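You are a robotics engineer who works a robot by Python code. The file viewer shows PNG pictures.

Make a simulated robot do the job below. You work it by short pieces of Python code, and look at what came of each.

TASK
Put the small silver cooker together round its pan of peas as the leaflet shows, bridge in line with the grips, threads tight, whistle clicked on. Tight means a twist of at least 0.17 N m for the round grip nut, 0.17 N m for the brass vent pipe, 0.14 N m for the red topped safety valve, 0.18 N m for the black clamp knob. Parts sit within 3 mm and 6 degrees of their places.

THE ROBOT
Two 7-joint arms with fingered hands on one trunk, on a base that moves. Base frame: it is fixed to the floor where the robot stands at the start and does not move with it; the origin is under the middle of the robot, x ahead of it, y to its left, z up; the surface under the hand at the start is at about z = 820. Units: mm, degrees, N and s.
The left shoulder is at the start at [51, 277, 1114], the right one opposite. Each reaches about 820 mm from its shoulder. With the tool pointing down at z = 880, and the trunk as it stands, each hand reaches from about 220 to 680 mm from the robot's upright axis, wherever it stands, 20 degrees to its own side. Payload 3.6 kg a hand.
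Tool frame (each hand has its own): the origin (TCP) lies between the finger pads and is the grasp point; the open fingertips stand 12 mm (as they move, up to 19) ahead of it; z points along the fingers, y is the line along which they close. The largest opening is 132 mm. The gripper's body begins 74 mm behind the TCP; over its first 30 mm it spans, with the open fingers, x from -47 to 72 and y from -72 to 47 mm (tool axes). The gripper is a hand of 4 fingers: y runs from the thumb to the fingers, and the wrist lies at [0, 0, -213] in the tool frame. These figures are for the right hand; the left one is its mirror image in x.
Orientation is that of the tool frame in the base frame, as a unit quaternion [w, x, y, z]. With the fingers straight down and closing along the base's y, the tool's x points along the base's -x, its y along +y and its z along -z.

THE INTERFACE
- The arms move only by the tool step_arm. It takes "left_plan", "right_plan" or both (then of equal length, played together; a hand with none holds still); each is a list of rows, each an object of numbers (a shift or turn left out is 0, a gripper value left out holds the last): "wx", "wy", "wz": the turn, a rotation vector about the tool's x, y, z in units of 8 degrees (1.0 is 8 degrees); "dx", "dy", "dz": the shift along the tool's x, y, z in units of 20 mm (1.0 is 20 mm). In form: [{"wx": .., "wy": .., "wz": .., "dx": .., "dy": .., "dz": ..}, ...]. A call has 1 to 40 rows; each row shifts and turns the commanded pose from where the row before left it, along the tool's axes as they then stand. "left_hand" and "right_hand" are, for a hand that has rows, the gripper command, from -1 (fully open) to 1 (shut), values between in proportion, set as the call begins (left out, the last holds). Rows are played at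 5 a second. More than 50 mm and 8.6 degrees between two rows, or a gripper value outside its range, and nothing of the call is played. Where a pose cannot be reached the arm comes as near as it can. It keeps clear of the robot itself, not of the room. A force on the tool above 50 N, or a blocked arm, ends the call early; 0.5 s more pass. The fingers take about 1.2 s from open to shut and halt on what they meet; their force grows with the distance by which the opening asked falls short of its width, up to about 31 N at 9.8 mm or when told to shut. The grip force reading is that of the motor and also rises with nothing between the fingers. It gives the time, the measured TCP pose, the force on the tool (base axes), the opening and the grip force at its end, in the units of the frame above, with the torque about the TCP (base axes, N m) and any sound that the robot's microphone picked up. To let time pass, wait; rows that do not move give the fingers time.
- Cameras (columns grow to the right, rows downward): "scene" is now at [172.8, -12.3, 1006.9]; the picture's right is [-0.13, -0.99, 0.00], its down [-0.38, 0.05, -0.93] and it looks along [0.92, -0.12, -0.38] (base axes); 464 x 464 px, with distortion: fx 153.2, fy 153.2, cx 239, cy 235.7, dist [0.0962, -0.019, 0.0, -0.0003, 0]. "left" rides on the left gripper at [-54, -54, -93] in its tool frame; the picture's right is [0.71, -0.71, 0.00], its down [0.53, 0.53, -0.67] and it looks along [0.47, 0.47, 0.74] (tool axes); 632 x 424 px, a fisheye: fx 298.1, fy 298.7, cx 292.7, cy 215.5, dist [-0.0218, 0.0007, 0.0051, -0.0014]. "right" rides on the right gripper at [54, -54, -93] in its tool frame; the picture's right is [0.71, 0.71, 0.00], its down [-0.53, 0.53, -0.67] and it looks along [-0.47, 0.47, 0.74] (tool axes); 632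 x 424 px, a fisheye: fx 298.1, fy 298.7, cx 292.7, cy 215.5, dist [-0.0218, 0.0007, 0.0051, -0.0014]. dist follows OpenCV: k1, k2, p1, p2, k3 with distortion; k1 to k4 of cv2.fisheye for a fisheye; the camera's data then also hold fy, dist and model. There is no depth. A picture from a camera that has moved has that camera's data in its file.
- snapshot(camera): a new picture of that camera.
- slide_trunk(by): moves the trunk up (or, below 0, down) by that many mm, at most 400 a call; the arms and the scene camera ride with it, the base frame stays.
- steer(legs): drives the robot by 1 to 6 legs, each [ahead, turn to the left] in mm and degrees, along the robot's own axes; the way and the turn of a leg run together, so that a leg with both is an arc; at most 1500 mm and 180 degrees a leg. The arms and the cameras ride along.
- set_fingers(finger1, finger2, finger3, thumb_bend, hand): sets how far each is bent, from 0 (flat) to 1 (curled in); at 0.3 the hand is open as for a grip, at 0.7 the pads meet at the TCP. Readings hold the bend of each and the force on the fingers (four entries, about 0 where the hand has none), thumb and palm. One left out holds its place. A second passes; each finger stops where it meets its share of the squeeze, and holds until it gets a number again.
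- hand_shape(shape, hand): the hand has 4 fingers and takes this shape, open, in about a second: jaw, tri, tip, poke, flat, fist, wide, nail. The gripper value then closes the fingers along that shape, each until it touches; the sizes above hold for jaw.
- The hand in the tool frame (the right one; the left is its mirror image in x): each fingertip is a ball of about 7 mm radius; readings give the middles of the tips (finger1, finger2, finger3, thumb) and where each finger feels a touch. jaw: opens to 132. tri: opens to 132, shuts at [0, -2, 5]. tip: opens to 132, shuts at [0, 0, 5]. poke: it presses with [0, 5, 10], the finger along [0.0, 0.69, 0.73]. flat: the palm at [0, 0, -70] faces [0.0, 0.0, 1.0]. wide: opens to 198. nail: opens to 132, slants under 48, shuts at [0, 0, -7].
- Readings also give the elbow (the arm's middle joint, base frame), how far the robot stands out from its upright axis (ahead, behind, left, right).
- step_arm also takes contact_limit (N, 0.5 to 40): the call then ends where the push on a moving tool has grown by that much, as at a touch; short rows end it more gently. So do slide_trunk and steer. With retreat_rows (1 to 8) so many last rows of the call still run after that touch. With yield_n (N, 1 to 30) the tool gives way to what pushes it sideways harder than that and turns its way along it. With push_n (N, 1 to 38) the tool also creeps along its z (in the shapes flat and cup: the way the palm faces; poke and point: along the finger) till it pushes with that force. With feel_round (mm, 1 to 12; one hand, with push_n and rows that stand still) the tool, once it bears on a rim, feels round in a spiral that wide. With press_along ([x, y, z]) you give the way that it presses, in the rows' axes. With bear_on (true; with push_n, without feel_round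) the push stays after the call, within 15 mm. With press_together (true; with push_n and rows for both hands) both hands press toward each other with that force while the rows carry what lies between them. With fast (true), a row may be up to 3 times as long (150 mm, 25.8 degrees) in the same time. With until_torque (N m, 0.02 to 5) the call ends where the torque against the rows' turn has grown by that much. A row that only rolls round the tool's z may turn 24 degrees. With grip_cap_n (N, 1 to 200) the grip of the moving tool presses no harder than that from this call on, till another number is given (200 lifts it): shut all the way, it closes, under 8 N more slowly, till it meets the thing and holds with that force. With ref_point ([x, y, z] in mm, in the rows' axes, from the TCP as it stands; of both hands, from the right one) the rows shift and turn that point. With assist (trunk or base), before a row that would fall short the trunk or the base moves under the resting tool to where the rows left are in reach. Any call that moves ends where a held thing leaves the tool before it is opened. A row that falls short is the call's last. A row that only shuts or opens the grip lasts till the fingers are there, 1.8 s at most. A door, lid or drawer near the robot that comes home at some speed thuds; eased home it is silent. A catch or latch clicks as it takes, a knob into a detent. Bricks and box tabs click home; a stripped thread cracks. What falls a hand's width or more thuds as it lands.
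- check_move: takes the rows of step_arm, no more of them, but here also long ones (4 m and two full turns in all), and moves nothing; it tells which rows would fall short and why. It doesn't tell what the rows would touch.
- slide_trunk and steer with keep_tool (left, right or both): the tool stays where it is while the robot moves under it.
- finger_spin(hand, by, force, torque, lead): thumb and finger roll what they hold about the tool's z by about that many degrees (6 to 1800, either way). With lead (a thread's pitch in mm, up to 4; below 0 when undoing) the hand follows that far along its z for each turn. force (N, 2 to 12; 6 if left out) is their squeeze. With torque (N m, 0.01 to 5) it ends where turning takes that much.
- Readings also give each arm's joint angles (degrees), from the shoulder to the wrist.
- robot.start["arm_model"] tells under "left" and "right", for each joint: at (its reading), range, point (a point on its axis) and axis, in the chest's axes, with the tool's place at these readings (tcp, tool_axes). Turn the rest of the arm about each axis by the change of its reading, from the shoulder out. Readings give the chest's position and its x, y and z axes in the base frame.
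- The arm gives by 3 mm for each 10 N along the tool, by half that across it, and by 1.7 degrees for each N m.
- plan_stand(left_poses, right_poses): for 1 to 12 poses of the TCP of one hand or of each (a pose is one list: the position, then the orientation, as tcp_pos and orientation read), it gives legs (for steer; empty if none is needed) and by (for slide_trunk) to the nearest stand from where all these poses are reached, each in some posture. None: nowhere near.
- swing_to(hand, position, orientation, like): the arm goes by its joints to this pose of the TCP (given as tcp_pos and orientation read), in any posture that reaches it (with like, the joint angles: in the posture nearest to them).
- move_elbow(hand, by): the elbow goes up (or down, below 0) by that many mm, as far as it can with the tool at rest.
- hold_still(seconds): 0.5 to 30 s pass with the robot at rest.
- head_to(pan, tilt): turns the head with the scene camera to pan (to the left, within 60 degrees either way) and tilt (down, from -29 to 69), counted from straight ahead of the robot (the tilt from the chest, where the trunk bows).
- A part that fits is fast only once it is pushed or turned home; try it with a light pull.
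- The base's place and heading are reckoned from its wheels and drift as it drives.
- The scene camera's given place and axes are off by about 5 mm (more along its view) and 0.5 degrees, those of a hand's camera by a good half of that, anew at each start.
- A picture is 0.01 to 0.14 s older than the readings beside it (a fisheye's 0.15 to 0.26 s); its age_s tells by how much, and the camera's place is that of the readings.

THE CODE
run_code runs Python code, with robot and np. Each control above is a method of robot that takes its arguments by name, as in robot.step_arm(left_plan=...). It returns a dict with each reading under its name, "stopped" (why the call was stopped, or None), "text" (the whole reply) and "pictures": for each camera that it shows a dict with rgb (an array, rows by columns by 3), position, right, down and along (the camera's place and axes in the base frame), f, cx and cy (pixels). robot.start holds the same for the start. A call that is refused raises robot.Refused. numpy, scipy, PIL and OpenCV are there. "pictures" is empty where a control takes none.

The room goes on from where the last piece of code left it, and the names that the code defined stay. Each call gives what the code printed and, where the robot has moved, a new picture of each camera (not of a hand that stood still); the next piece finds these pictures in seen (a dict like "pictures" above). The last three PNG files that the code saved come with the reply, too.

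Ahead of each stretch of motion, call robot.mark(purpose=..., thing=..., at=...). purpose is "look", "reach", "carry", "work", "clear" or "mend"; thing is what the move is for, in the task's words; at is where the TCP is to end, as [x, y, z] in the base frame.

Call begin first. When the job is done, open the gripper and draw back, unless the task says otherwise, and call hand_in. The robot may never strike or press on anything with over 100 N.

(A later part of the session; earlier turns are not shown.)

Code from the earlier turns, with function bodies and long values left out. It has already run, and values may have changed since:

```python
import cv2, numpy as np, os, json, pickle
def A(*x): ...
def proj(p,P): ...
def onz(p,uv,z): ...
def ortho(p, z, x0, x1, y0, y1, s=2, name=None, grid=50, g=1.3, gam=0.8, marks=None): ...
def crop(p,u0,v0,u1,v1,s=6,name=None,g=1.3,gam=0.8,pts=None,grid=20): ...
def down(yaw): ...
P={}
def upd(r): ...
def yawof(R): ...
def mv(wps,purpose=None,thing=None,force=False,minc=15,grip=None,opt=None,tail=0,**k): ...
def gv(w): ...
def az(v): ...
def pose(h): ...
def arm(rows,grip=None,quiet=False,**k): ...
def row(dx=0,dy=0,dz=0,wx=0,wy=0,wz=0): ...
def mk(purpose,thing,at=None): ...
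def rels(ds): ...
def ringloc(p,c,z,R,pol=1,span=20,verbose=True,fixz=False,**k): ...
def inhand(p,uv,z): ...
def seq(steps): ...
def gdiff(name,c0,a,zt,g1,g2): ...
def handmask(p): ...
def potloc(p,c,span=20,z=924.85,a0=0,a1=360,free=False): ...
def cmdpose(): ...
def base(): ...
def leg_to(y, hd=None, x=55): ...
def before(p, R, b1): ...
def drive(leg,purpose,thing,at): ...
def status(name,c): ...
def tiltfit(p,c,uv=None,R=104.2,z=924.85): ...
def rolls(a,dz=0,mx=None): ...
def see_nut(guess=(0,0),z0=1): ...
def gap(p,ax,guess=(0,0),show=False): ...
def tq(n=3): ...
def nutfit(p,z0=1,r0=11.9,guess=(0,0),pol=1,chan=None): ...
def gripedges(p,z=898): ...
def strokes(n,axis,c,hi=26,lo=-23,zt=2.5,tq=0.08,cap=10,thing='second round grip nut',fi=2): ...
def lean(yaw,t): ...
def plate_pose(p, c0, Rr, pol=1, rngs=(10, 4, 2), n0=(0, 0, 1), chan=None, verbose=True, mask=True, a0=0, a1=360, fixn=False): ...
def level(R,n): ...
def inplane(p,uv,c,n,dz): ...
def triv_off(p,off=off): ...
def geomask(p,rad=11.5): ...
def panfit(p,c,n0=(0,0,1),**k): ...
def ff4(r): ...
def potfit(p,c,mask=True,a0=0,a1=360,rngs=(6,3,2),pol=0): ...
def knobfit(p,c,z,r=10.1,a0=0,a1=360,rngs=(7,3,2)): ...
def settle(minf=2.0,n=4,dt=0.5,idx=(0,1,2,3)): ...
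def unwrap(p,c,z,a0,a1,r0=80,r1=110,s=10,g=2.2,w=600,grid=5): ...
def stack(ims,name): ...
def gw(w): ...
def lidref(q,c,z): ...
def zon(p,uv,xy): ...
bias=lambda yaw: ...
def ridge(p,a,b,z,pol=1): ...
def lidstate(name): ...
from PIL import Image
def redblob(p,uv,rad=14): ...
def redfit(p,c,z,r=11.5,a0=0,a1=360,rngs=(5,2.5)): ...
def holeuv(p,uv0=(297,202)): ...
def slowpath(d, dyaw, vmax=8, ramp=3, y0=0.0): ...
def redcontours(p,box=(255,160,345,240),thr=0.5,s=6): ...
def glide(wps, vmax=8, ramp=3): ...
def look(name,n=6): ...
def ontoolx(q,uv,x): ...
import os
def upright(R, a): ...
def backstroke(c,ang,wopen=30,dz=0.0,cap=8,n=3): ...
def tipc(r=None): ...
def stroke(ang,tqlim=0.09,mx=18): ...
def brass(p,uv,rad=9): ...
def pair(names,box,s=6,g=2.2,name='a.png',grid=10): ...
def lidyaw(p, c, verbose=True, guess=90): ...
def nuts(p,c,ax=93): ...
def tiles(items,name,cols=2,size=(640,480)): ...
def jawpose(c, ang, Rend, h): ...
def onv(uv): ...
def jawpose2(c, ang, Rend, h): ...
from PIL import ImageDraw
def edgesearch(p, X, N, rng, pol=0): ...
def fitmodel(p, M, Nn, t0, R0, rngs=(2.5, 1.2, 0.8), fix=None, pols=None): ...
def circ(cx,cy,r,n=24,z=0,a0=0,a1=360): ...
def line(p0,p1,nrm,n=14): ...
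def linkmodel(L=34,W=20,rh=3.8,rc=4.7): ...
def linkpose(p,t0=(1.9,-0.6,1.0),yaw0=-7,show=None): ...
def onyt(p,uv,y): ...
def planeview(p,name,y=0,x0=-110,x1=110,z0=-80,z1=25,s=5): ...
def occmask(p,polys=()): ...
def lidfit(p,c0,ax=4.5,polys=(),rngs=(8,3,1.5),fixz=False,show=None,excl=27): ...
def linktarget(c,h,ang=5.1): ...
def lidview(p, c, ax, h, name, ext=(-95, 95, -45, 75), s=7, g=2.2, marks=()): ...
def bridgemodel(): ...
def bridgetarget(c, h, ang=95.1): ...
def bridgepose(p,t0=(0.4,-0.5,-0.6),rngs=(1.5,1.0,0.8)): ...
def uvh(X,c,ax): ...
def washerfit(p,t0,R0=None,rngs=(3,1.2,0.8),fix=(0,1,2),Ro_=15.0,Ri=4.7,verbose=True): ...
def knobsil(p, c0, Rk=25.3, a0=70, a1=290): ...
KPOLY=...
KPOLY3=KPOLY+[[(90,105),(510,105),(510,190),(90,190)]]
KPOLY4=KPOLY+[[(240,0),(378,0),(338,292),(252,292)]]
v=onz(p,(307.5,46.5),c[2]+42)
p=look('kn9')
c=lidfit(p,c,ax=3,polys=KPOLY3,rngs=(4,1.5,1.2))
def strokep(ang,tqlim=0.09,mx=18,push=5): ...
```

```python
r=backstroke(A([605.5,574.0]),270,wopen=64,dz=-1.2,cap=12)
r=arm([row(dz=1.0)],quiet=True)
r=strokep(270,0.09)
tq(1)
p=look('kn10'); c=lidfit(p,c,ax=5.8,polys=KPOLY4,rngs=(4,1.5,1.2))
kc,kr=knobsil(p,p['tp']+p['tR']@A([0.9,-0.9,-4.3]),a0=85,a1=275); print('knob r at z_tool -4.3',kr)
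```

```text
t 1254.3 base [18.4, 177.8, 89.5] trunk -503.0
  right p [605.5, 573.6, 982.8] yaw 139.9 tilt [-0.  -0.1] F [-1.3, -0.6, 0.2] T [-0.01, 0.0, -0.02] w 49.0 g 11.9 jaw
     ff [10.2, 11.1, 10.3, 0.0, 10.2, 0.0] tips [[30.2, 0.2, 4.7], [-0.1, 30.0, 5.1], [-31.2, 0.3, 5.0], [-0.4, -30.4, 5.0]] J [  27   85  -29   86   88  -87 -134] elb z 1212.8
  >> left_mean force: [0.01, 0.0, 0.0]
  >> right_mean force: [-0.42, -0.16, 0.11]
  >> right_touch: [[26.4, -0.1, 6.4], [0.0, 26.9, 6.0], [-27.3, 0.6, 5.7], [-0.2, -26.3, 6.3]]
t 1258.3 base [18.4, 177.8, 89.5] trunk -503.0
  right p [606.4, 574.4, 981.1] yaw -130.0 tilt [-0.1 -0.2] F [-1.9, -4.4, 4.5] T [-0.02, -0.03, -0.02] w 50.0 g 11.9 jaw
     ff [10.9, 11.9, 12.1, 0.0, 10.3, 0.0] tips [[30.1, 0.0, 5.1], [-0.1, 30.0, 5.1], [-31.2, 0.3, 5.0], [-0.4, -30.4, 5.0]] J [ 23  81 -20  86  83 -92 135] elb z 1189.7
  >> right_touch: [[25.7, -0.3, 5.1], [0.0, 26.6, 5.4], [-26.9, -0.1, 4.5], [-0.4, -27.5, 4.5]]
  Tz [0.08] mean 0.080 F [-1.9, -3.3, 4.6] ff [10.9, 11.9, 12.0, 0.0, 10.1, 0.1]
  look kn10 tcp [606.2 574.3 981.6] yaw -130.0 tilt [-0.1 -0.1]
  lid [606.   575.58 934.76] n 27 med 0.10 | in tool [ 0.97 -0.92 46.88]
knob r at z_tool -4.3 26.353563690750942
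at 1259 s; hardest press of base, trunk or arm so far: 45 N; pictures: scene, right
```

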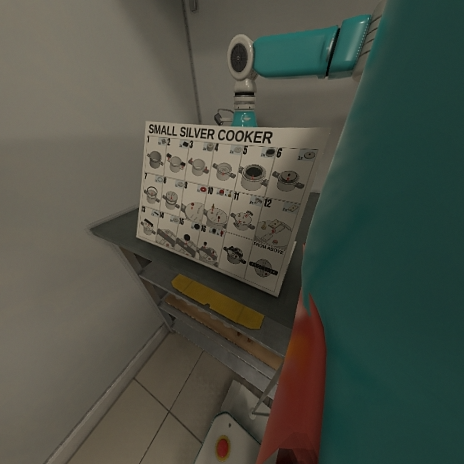

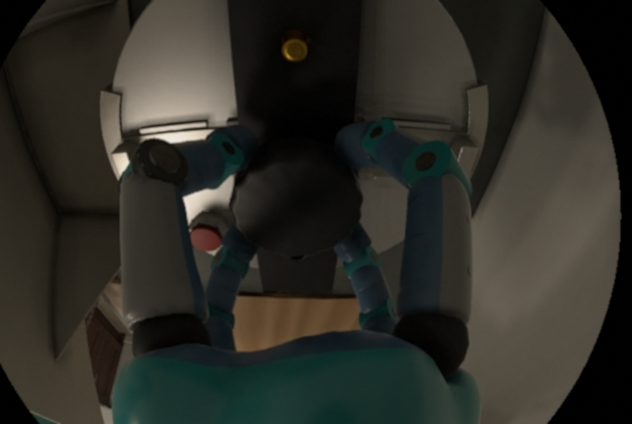

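```python
r=backstroke(A([605.7,573.9]),180,wopen=64,dz=-4.0,cap=14)
print(r['right_elbow'])
t0=tq(2)
r=arm([row(dz=1.0),row(dz=1.0)],quiet=True)
ref=tipc()*A([0.8,0.8,1])
r=arm(rolls(170,mx=7),ref_point=[float(v) for v in ref],until_torque=0.10)
tq(3)
```

```text
t 1264.4 base [18.4, 177.8, 89.5] trunk -503.0
  right p [607.0, 574.8, 983.6] yaw 49.8 tilt [ 0.2 -0.1] F [-0.6, 0.1, 0.3] T [-0.01, -0.02, 0.01] w 49.4 g 13.8 jaw
     ff [11.8, 12.4, 11.6, 0.0, 11.7, 0.1] tips [[31.0, 0.8, 4.4], [0.2, 29.9, 4.4], [-30.4, 0.0, 4.7], [0.6, -29.8, 5.2]] J [ 25  83 -23  86  85 -90 -44] elb z 1203.8
  >> left_mean force: [0.0, 0.17, 0.05]
  >> right_mean force: [0.03, 0.16, 0.0]
  >> right_touch: [[26.9, 0.3, 4.8], [-0.1, 26.1, 5.3], [-26.6, 0.0, 4.8], [0.2, -27.0, 4.8]]
[607.3, 284.8, 1203.8]
  Tz [0.03, 0.03] mean 0.030 F [-0.8, 0.3, 0.4] ff [11.8, 12.4, 11.6, 0.1, 11.7, 0.0]
t 1271.4 base [18.4, 177.8, 89.5] trunk -503.0
  right p [605.5, 574.8, 982.4] yaw -120.3 tilt [0.  0.2] F [1.2, -0.4, 3.1] T [0.0, 0.0, 0.04] w 49.7 g 13.7 jaw
     ff [12.4, 13.7, 12.2, 0.0, 12.1, 0.1] tips [[29.5, -0.1, 5.7], [0.2, 29.9, 4.4], [-30.4, 0.0, 4.7], [0.0, -30.2, 4.6]] J [ 23  81 -20  86  83 -92 126] elb z 1193.3
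  >> right_touch: [[26.5, 0.3, 5.0], [0.5, 26.6, 4.9], [-26.0, 0.5, 5.5], [-0.9, -26.8, 5.3]]
  Tz [0.04, 0.02, 0.04] mean 0.033 F [1.2, -0.7, 3.3] ff [12.5, 13.6, 12.2, 0.0, 12.0, 0.1]
at 1273 s; hardest press of base, trunk or arm so far: 45 N; pictures: scene, right
```

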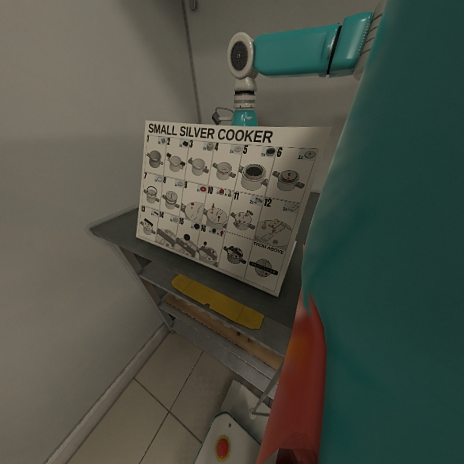

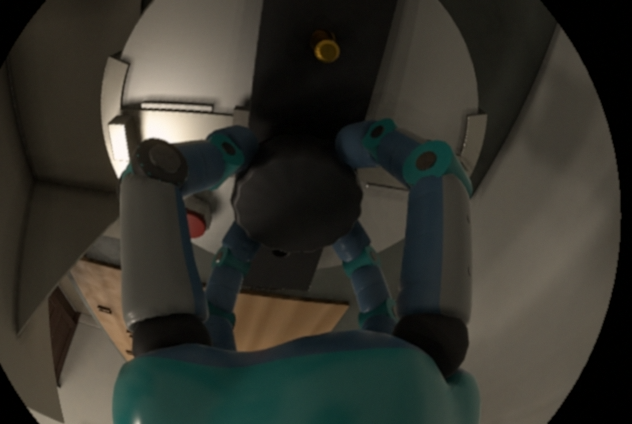

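```python
r=backstroke(A([605.9,574.3]),230,wopen=64,dz=-1.8,cap=14)
p=look('kn11'); c=lidfit(p,c,ax=5.8,polys=KPOLY,rngs=(3,1.5,1.2))
kc,kr=knobsil(p,p['tp']+p['tR']@A([0.9,-0.9,-4.3]),a0=85,a1=275); print('knob r',kr,'top over lid',p['tp'][2]-c[2]+93-88.7*25.77/kr)
r=arm([row(dz=1.0),row(dz=1.0)],quiet=True)
ref=tipc()*A([0.8,0.8,1])
r=arm(rolls(230,mx=7),ref_point=[float(v) for v in ref],until_torque=0.10)
tq(3)
```

```text
t 1278.5 base [18.4, 177.8, 89.5] trunk -503.0
  right p [607.5, 574.1, 981.4] yaw 110.0 tilt [-0.1 -0.1] F [-1.3, 0.4, -0.4] T [0.0, 0.0, -0.02] w 50.9 g 14.0 jaw
     ff [11.3, 12.0, 11.8, 0.0, 11.3, 0.1] tips [[31.8, 0.6, 5.2], [0.3, 31.5, 4.8], [-31.3, 0.7, 4.5], [0.3, -31.2, 3.5]] J [  26   84  -26   86   86  -88 -104] elb z 1207.0
  >> left_mean force: [-0.09, 0.03, 0.0]
  >> right_mean force: [-0.12, 0.12, 0.16]
  >> right_touch: [[26.9, 0.5, 5.0], [0.5, 27.1, 4.7], [-27.2, -0.4, 5.0], [1.0, -27.3, 5.0]]
  look kn11 tcp [606.2 574.4 981.5] yaw 109.9 tilt [-0.1 -0.1]
  lid [607.74 574.2  934.42] n 35 med 0.19 | in tool [ 0.65 -1.5  47.03]
knob r 26.795615161571188 top over lid 54.72882620883097
t 1283.9 base [18.4, 177.8, 89.5] trunk -505.0
  right p [606.0, 573.9, 981.5] yaw -29.5 tilt [-0.1 -0.1] F [-0.9, 1.2, 1.7] T [0.0, -0.04, -0.05] w 50.9 g 14.2 jaw
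     ff [12.0, 11.7, 11.5, 0.1, 11.1, 0.0] tips [[31.8, 0.6, 5.2], [0.3, 31.5, 4.8], [-30.4, 0.0, 5.5], [0.3, -31.2, 3.5]] J [ 24  82 -21  86  84 -90  35] elb z 1197.3
  >> right_touch: [[27.3, 0.3, 4.7], [0.1, 27.0, 5.0], [-26.4, 0.4, 4.3], [-0.3, -26.4, 4.9]]
  >> stopped in row 21 (right hand): the torque grew by the amount asked; the commanded pose is now the measured one
  Tz [-0.04, -0.03, -0.03] mean -0.033 F [-1.1, 0.7, 2.8] ff [12.2, 11.9, 11.6, 0.0, 11.1, 0.0]
at 1285 s; hardest press of base, trunk or arm so far: 45 N; pictures: scene, right
```

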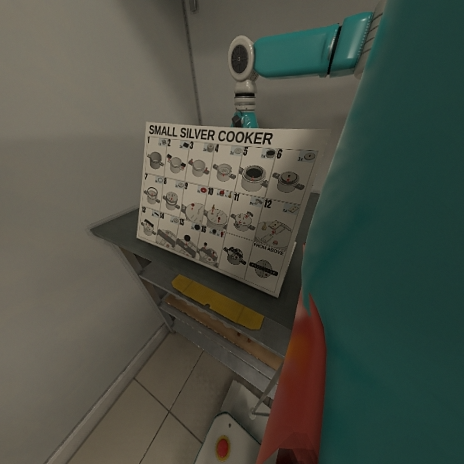

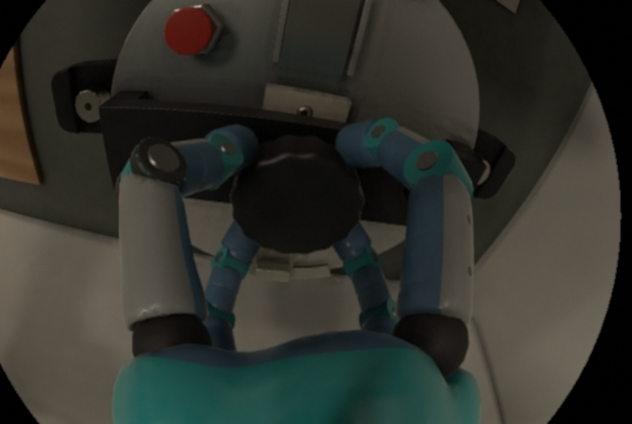

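```python
ref=[float(v) for v in tipc()*A([0.8,0.8,1])]
r=arm([row(dz=0.8)],quiet=True)
r=arm(rolls(15,mx=1.5),ref_point=ref,until_torque=0.25)
T1=tq(3)
```

```text
t 1290.7 base [18.4, 177.8, 89.5] trunk -505.0
  right p [606.1, 573.8, 981.4] yaw -41.5 tilt [-0.1 -0.1] F [-0.2, 0.8, 1.7] T [0.01, -0.01, 0.14] w 51.0 g 13.9 jaw
     ff [12.8, 12.6, 12.1, 0.1, 12.2, 0.0] tips [[31.1, -0.2, 3.6], [0.3, 31.5, 4.8], [-29.8, -0.4, 4.7], [-0.1, -30.5, 3.6]] J [ 23  81 -20  86  83 -91  47] elb z 1195.0
  >> right_touch: [[27.3, 0.8, 5.0], [0.3, 27.0, 5.0], [-27.2, 0.4, 4.0], [0.2, -27.0, 5.0]]
  >> stopped in row 9 (right hand): the torque grew by the amount asked; the commanded pose is now the measured one
  Tz [0.12, 0.18, 0.15] mean 0.150 F [-1.4, 1.4, 1.5] ff [12.9, 12.6, 12.6, 0.0, 12.3, 0.0]
at 1292 s; hardest press of base, trunk or arm so far: 45 N; pictures: scene, right
```

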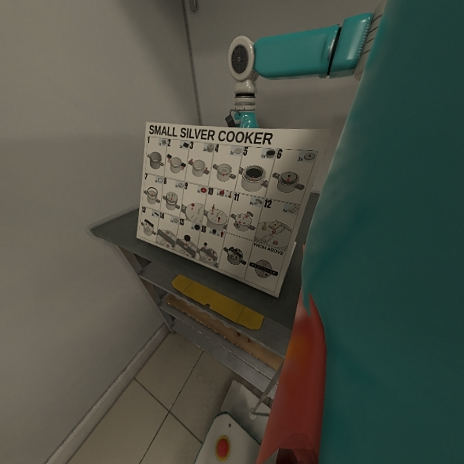

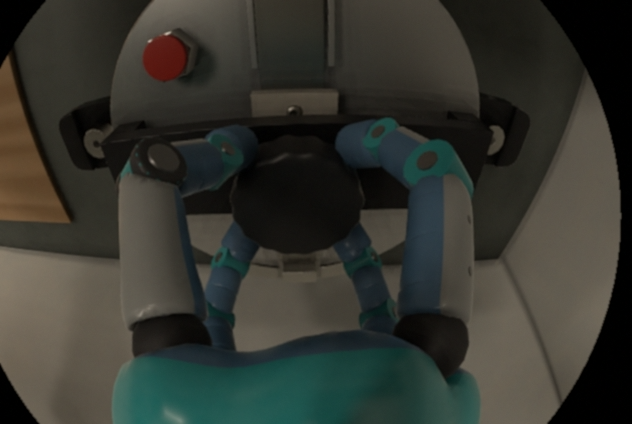

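```python
def angles(p,c,guess=5.5,name='b.png'):
    lidview(p,c,guess,-23.5,'t1.png',ext=(-30,30,110,175),s=7,g=2.4,marks=[(0,141,12)]); lidview(p,c,guess,-23.5,'t2.png',ext=(-30,30,-175,-110),s=7,g=2.4,marks=[(0,-141,12)])
    lidview(p,c,guess,3.5,'t3.png',ext=(-100,100,-32.5,32.5),s=7,g=2.4)
    ims=[Image.open(f't{i}.png').copy() for i in (1,2,3)]; W=Image.new('RGB',(1400,910)); W.paste(ims[0],(0,0)); W.paste(ims[1],(440,0)); W.paste(ims[2],(0,455)); W.save(name)
    for i in (1,2,3): os.remove(f't{i}.png')
p=look('kn12'); c=lidfit(p,c,ax=5.5,polys=KPOLY3,rngs=(3,1.5,1.2)); angles(p,c,5.5,'a.png')
r=arm([row(dz=1.0)],quiet=True)
r=arm(rolls(4.5,mx=1.5),ref_point=ref,quiet=True); print(r['stopped'],r['right_torque'],yawof(pose('right')[1]))
T2=tq(4)
p=look('kn13'); c=lidfit(p,c,ax=5.5,polys=KPOLY3,rngs=(3,1.5,1.2)); angles(p,c,5.5,'b.png')
```

```text
look kn12 tcp [606.  573.8 980.6] yaw -41.4 tilt [-0.2 -0. ]
  lid [604.33 573.54 934.71] n 34 med 0.09 | in tool [ 0.96 -1.19 45.93]
None [0.03, -0.03, 0.27] -45.43358000331668
  Tz [0.28, 0.28, 0.33, 0.28] mean 0.293 F [-2.2, 1.5, 4.1] ff [13.5, 13.1, 12.7, 0.0, 12.8, 0.0]
  look kn13 tcp [606.  574.3 981.2] yaw -45.5 tilt [-0.2  0.1]
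  lid [604.37 574.44 935.48] n 34 med 0.06 | in tool [ 1.06 -1.03 45.77]
at 1296 s; hardest press of base, trunk or arm so far: 45 N; pictures: scene, right, a.png, b.png
```

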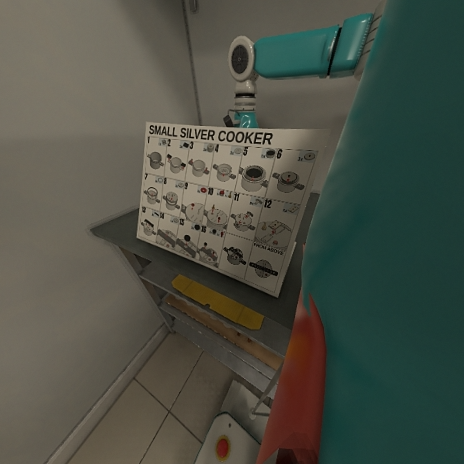

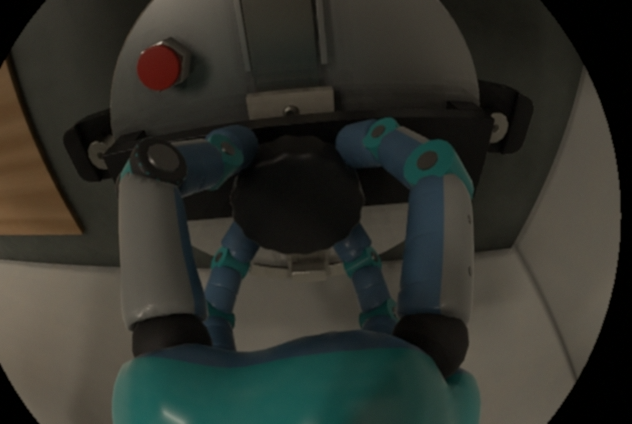

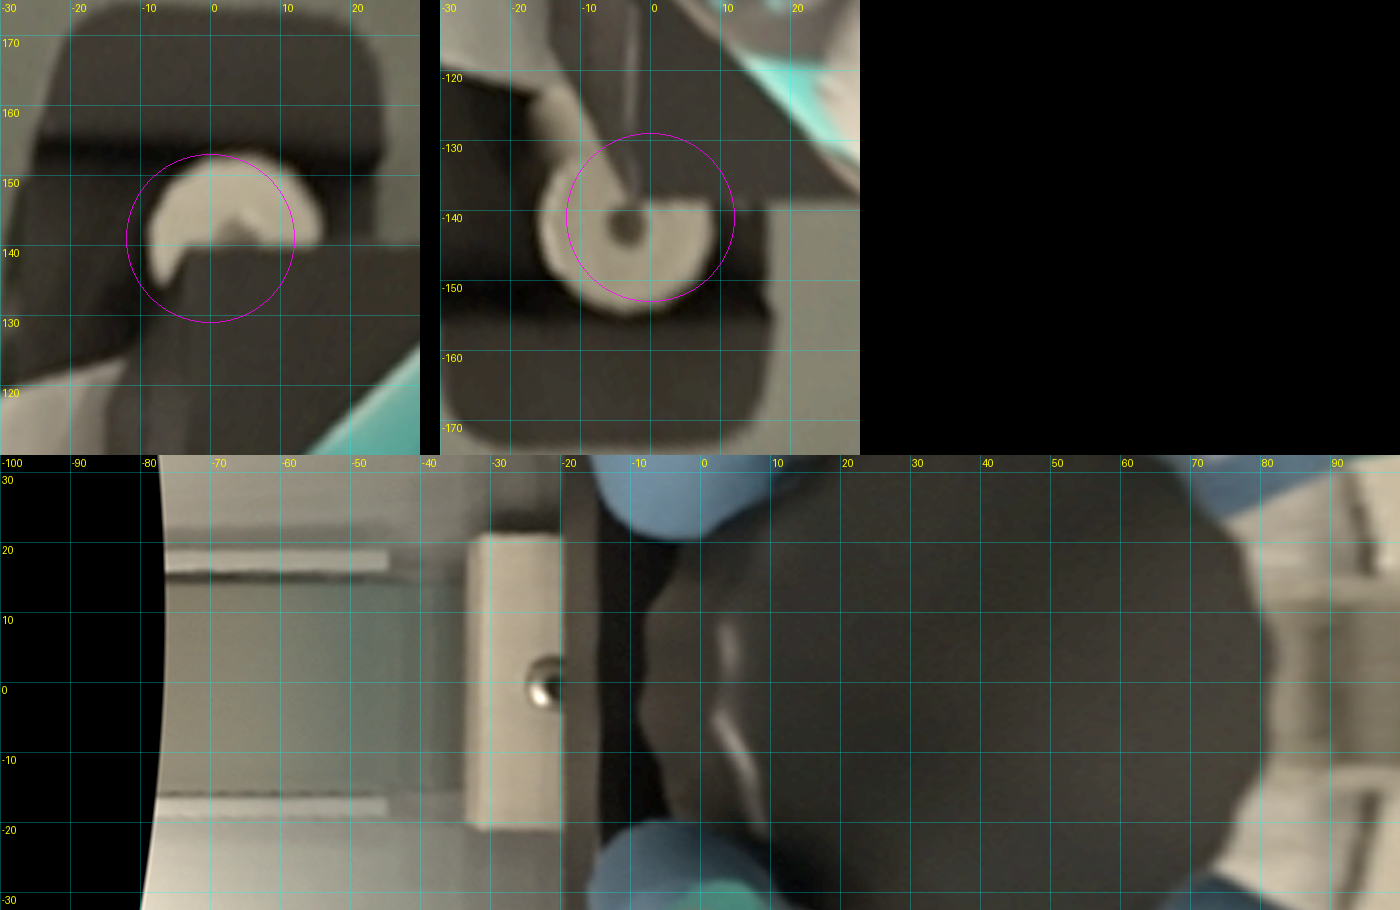

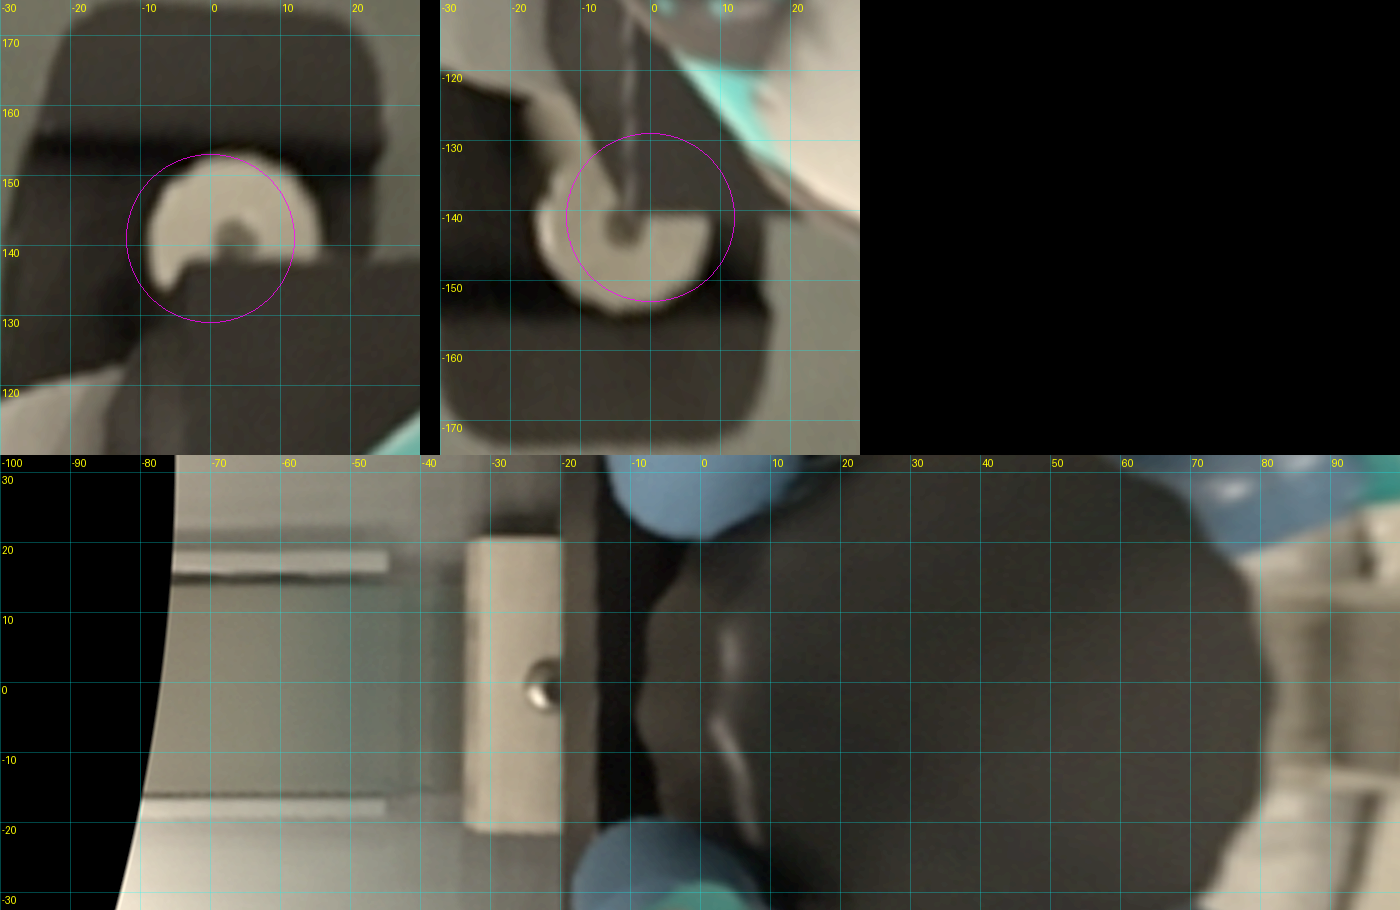

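```python
mk('clear','clamp knob',[700,540,1025])
r=arm([row(dz=-1.0),row(),row()],grip=gv(66),quiet=True); print(r['stopped'],ff4(r),r['right_width'])
p0,R0=pose('right')
r=arm(glide([(p0+A([0,0,32]),R0),(A([640,560,1025]),down(-43)),(A([705,540,1025]),down(-40))],vmax=14,ramp=2)+[row()]*2)
p=look('kn14')
crop(p,0,0,632,424,s=2,name='a.png',g=2.0,grid=1000)
Wh=A([745,-80,855.])
names=[k for k in P if (lambda q: (lambda uv: 10<uv[0]<q['rgb'].shape[1]-10 and 10<uv[1]<q['rgb'].shape[0]-10 and (Wh-q['position'])@q['along']>0 and np.linalg.norm(Wh-q['position'])<400)(proj(q,Wh)))(P[k])]
print([(k,int(np.linalg.norm(Wh-P[k]['position'])),int(np.degrees(np.arcsin((P[k]['position']-Wh)[2]/np.linalg.norm(Wh-P[k]['position']))))) for k in names])
```

```text
None [0.  0.  0.  0.1] 65.5
t 1300.1 base [18.4, 177.8, 89.5] trunk -505.0
  right p [702.8, 539.5, 1026.3] yaw -40.0 tilt [-0.2  0.1] F [0.5, 0.2, 0.3] T [0.01, 0.01, 0.0] w 65.5 g 0.1 jaw
     ff [0.1, 0.0, 0.0, 0.0, 0.0, 0.0] tips [[38.7, -0.3, 5.1], [0.7, 39.9, 4.6], [-39.7, 0.0, 5.1], [0.7, -39.9, 4.8]] J [ 20  88 -16  71  89 -93  27] elb z 1228.4
  >> left_mean force: [0.18, 0.23, 0.22]
  >> right_mean force: [0.21, -0.07, 0.14]
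  look kn14 tcp [ 702.5  539.6 1026.5] yaw -39.9 tilt [-0.3  0.1]
[('b1', 364, 60), ('b1tip', 363, 60), ('b2', 355, 43), ('b3', 379, 39), ('t0', 378, 40), ('pn1', 334, 23), ('pn2', 327, 20), ('pn3', 326, 20), ('pn4', 330, 22), ('pn5', 330, 22), ('pn8', 358, 24), ('pn9', 350, 21), ('pn10', 359, 22), ('pl0', 314, 48), ('pl1', 210, 32), ('pl2', 198, 26), ('pl3', 197, 27), ('pl4', 208, 31), ('g0', 391, 35), ('g1', 325, 17), ('g2', 325, 17), ('g3', 321, 14), ('g4', 319, 13), ('g5', 319, 13), ('g6', 319, 12), ('g7', 319, 15), ('L0', 251, 63), ('L1', 330, 28), ('L2', 312, 21), ('L3', 317, 23), ('sv0', 356, 45), ('sv6', 207, 76), ('sv7', 124, 70), ('sv8', 100, 58), ('sv9', 99, 58), ('sv10', 117, 62), ('j0', 304, 54), ('j1', 305, 28), ('j2', 289, 21), ('j3', 289, 21), ('j4', 304, 28), ('k0', 311, 52), ('k1', 305, 27), ('k2', 291, 21), ('k3', 292, 21), ('k4', 307, 27), ('l0', 301, 56), ('b11', 321, 26), ('b12', 303, 18), ('b13', 302, 18), ('b14', 308, 21), ('sw0', 266, 71), ('sw1', 134, 50), ('sw2', 113, 40), ('sw3', 110, 38), ('sw4', 110, 38), ('sw5', 119, 43), ('sw6', 320, 49), ('kn0', 371, 42)]
at 1300 s; hardest press of base, trunk or arm so far: 45 N; pictures: scene, right, a.png
```

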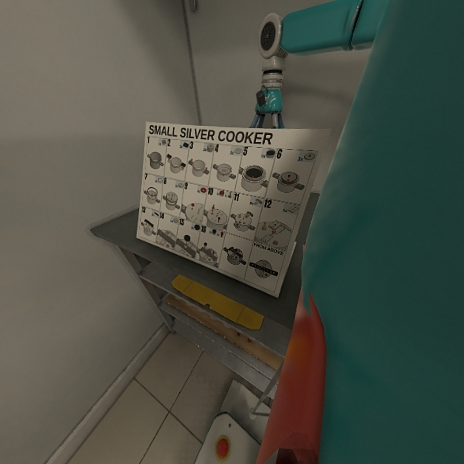

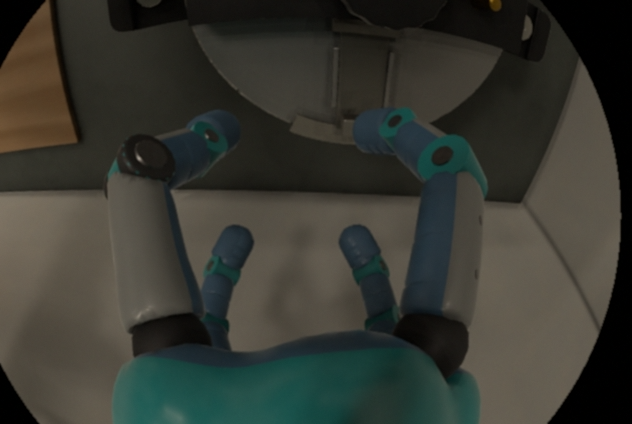

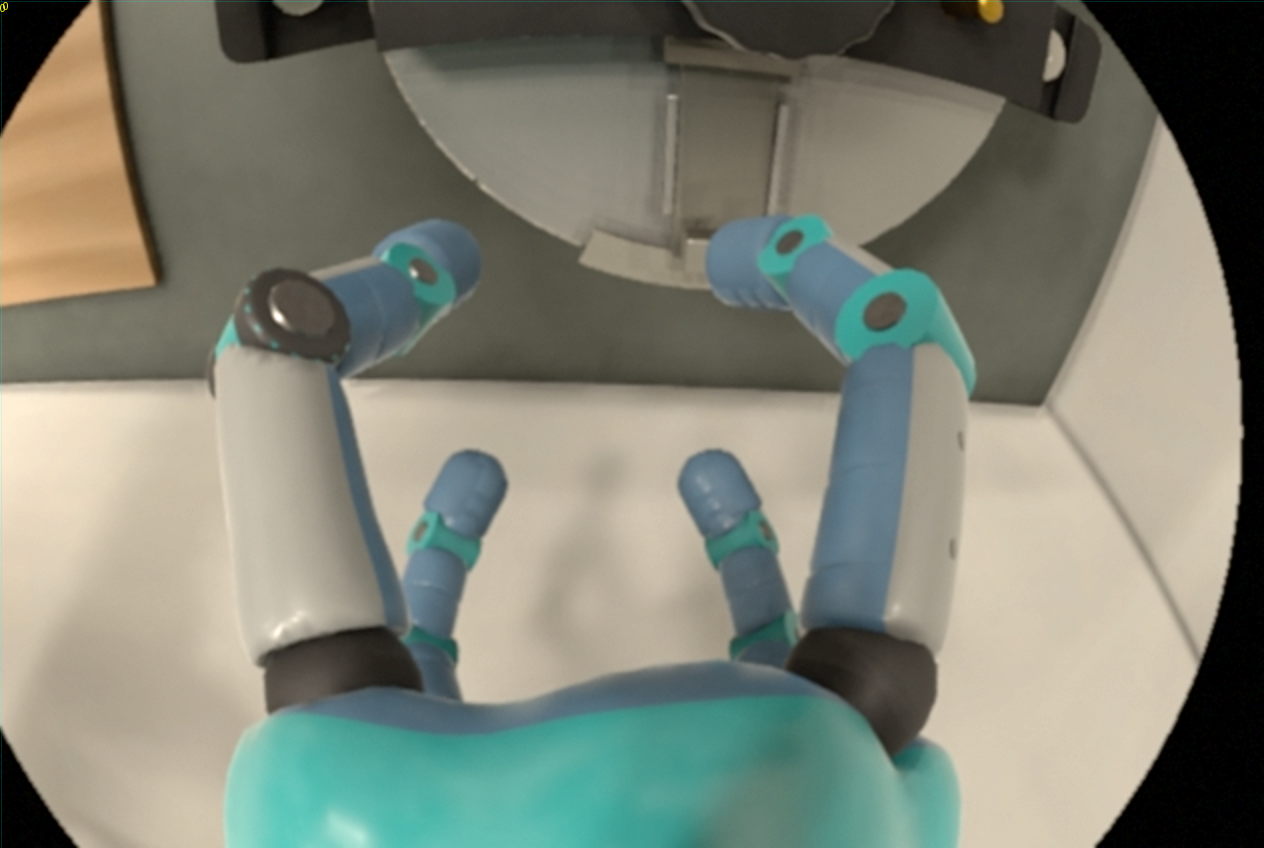

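```python
def gallery(items,name='a.png',g=1.8,gam=0.6,cols=3,sz=420):
    W=Image.new('RGB',(sz*cols,sz*((len(items)+cols-1)//cols)))
    for i,(k,X,hw_mm) in enumerate(items):
        q=P[k]; X=A(X); uv=proj(q,X); d=np.linalg.norm(X-q['position']); hw=max(8,int(q['f']*hw_mm/d*1.1))
        im=q['rgb'].astype(float); im=Image.fromarray((np.clip(im/255*g,0,1)**gam*255).astype('uint8')).crop((int(uv[0]-hw),int(uv[1]-hw),int(uv[0]+hw),int(uv[1]+hw))).resize((sz,sz),Image.BICUBIC)
        # turn so that up is up
        u2=proj(q,X+A([0,0,10.])); ang=np.degrees(np.arctan2(u2[0]-uv[0],-(u2[1]-uv[1]))); im=im.rotate(ang,Image.BICUBIC)
        ImageDraw.Draw(im).text((5,5),k,fill='red'); W.paste(im,(sz*(i%cols),sz*(i//cols)))
    W.save(name)
gallery([('pl2',[750,-90,850],40),('k2',[750,-83,850],40),('b12',[748,-75,850],40),('sw1',[741,-72,850],40),('g3',[750,-90,850],40),('pn3',[750,-90,850],40)],'a.png')
gallery([('l1',[349,-293,848],30),('l5',[349,-293,848],30),('l6',[349,-293,848],30),('k2',[353,-298,848],30),('sv1',[356,-305,848],30),('s17',[357,-290,848],30)],'b.png',g=1.3,gam=0.8)
crop(P['lf2'],180,0,275,110,s=10,name='c.png',g=1.1,grid=1000)
```

```text
at 1300 s; hardest press of base, trunk or arm so far: 45 N; pictures: a.png, b.png, c.png
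```

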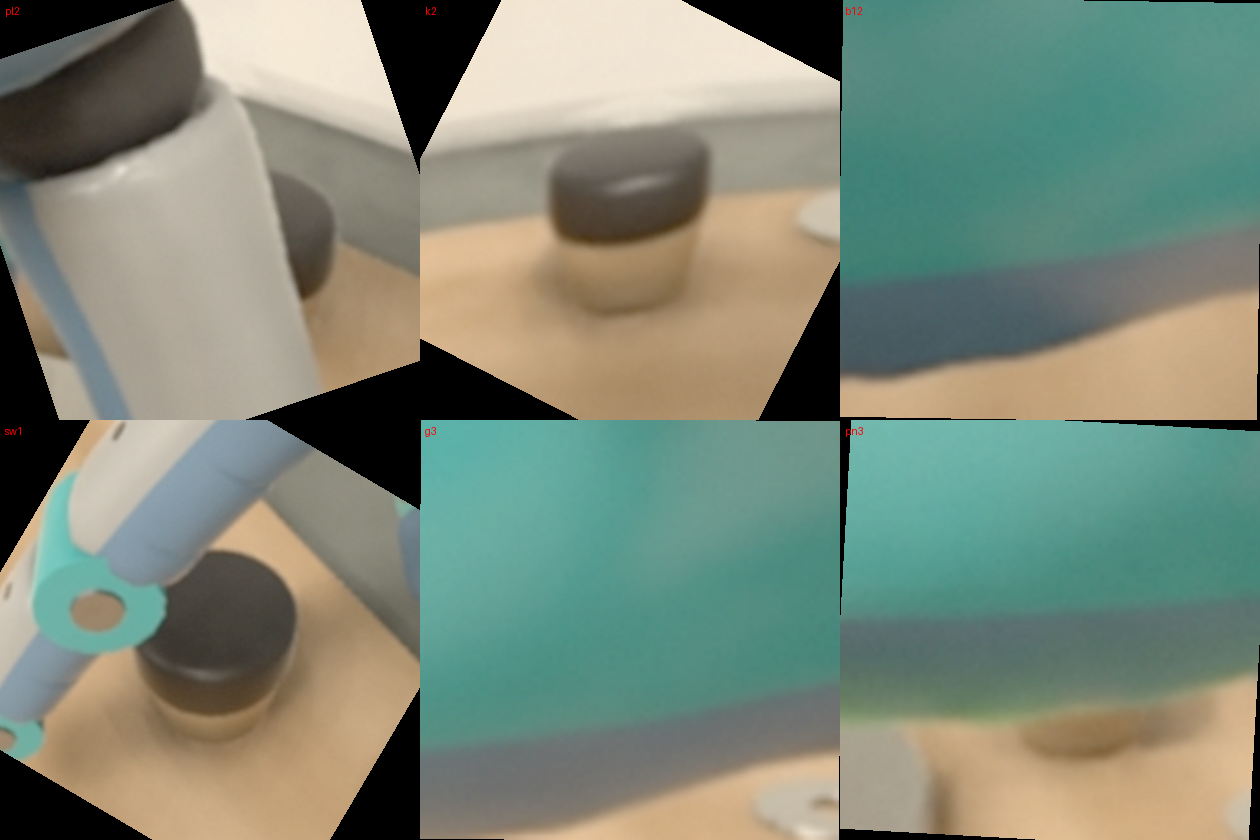

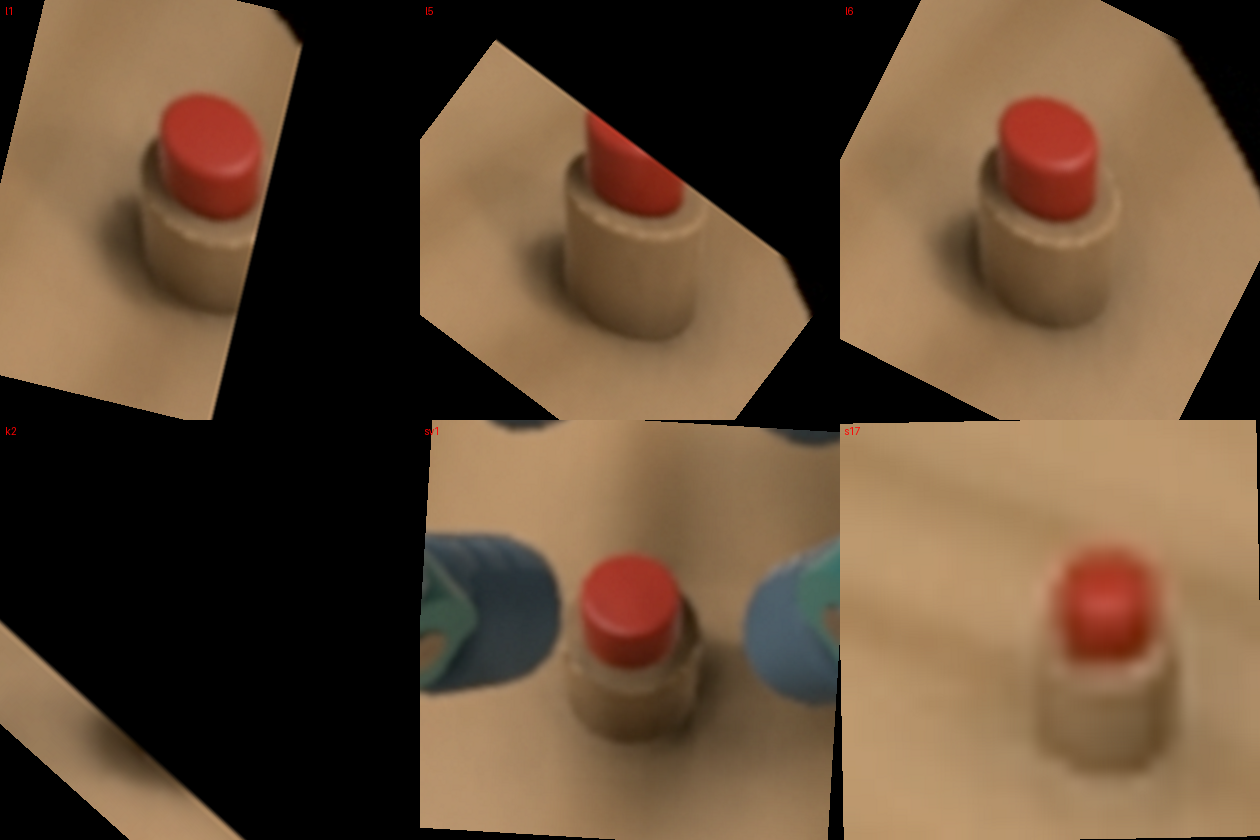

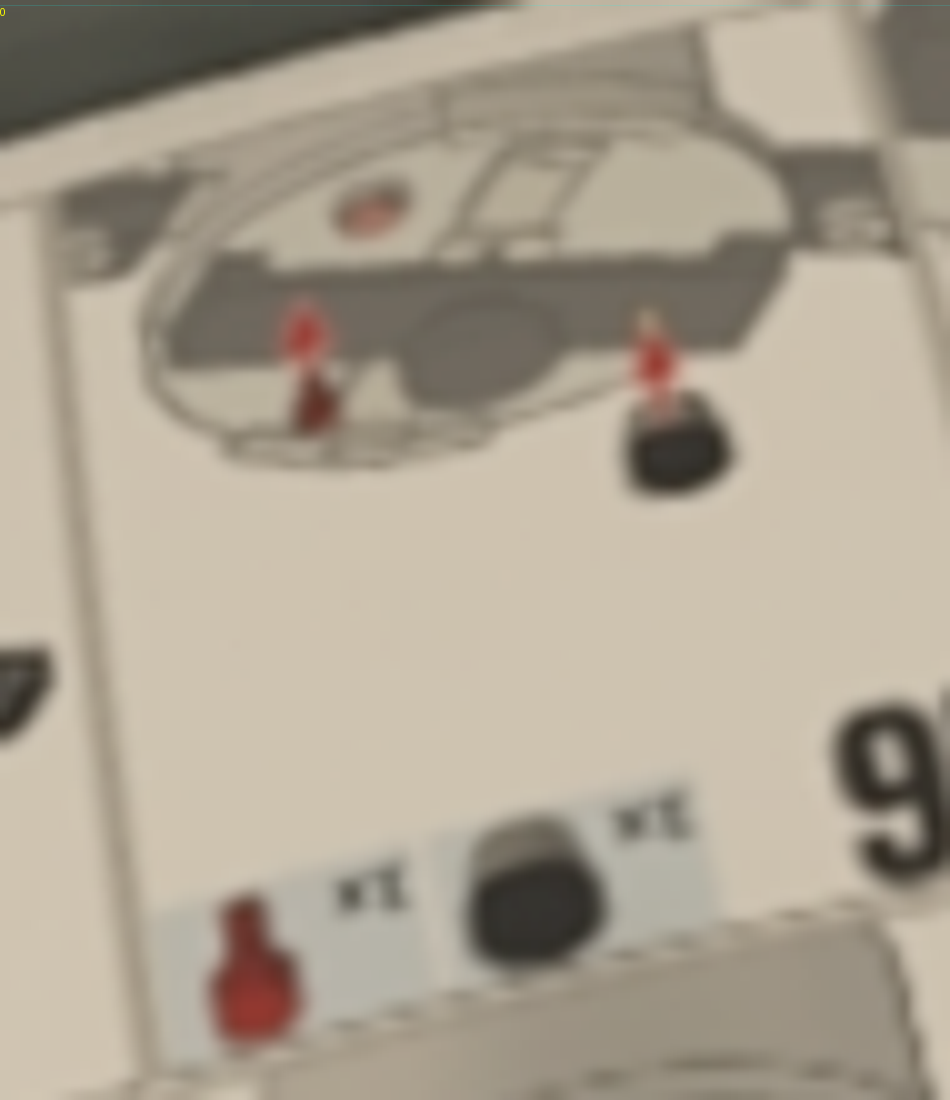

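```python
leg,e=leg_to(-440,x=35); print(leg,e)
r=drive(leg,'reach','whistle',[705,-60,1026])
upd(robot.hold_still(seconds=0.5)); p=look('wh0')
ortho(p,863,680,810,-140,-10,s=6,name='a.png',grid=10,g=1.6)
```

```text
[-617.8, 1.7000000000000028] [  22.17 -439.99   91.2 ]
t 1303.9 base [21.4, -443.1, 91.5] trunk -505.0
  right p [692.5, -56.6, 1025.9] yaw -38.1 tilt [-0.2  0.1] F [0.6, -0.4, -0.4] T [-0.02, 0.03, -0.02] w 65.5 g 0.0 jaw
     ff [0.1, 0.1, 0.0, 0.0, 0.0, 0.0] tips [[38.7, -0.3, 5.1], [0.7, 39.9, 4.6], [-39.7, 0.0, 5.1], [0.7, -39.9, 4.8]] J [ 20  88 -16  71  89 -93  27] elb z 1226.4
  look wh0 tcp [ 692.8  -55.8 1025.8] yaw -38.1 tilt [-0.3  0.1]
at 1304 s; hardest press of base, trunk or arm so far: 45 N; pictures: scene, right, left, a.png
```

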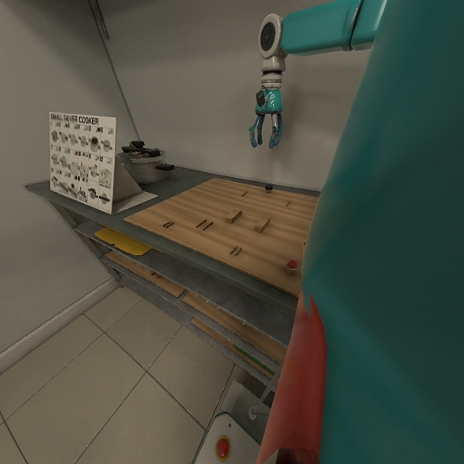

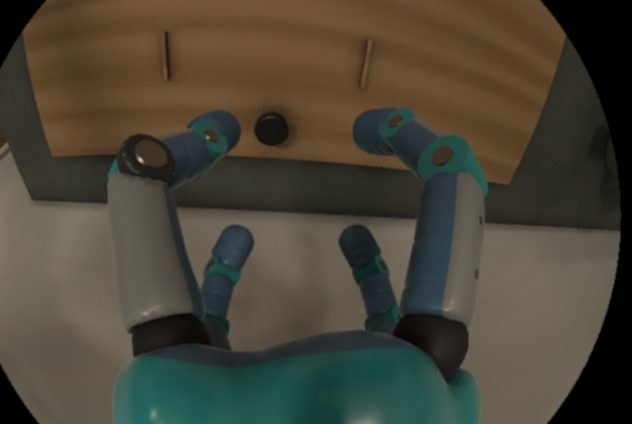

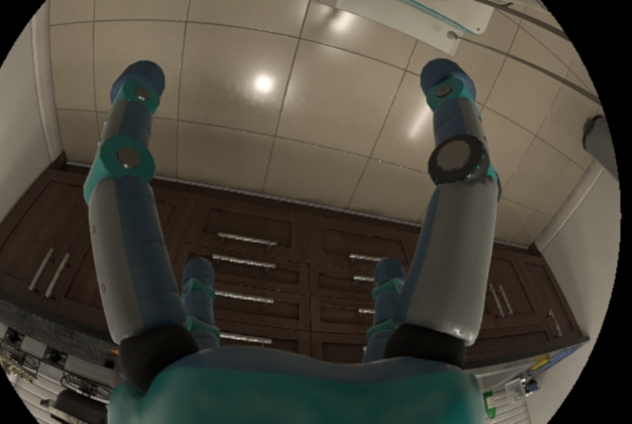

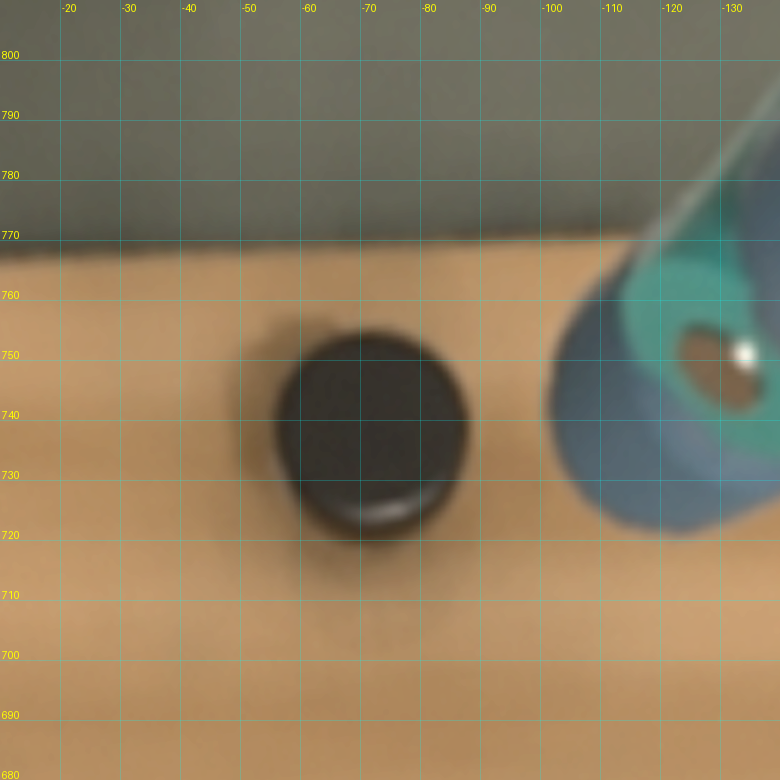

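```python
r=mv([(A([732,-70,950]),down(-38)),(A([740,-72,890]),down(-38))],'reach','whistle',grip=gv(52),tail=2)
p=look('wh1')
for z in (857,860,863,866):
    print(z,[(lambda o:(o[0].round(1),round(o[1],2)))(knobsil(P[k],A([739-sl*(z-863),-72,z]),Rk=16,a0=85,a1=275)) for k,sl in (('wh0',0.47),('wh1',0.62))])
ortho(p,863,700,780,-112,-32,s=10,name='a.png',grid=10,g=2.0,gam=0.6)
```

```text
clear: shelf 202 leaflet arm 345 hand 309 | elbow z 1159..1220 end [ 599. -318. 1159.] J [ 18.  76. -21.  54.  81. -80.  14.] err 0.0
t 1305.9 base [21.4, -442.7, 91.5] trunk -505.0
  right p [739.2, -72.7, 887.8] yaw -38.1 tilt [-0.2  0.1] F [0.3, 0.4, 0.4] T [0.0, 0.0, -0.03] w 51.7 g 0.0 jaw
     ff [0.0, 0.0, 0.1, 0.0, 0.0, 0.1] tips [[32.4, 0.3, 5.9], [0.3, 33.0, 5.5], [-31.3, -0.4, 5.3], [0.1, -32.9, 4.5]] J [ 18  75 -20  54  81 -80  14] elb z 1158.4
  >> left_mean force: [0.22, -0.22, 0.19]
  >> right_mean force: [0.38, -0.03, -0.2]
  look wh1 tcp [739.6 -72.5 888.5] yaw -38.0 tilt [-0.3  0.2]
857 [(array([741.5, -72.1, 857. ]), np.float64(16.7)), (array([740.3, -71.5, 857. ]), np.float64(16.6))]
860 [(array([740.1, -72. , 860. ]), np.float64(16.5)), (array([738.5, -71.8, 860. ]), np.float64(16.21))]
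863 [(array([738.7, -72. , 863. ]), np.float64(16.3)), (array([736.7, -72.1, 863. ]), np.float64(15.82))]
866 [(array([737.2, -71.9, 866. ]), np.float64(16.12)), (array([734.9, -72.4, 866. ]), np.float64(15.42))]
at 1306 s; hardest press of base, trunk or arm so far: 45 N; pictures: scene, right, a.png
```

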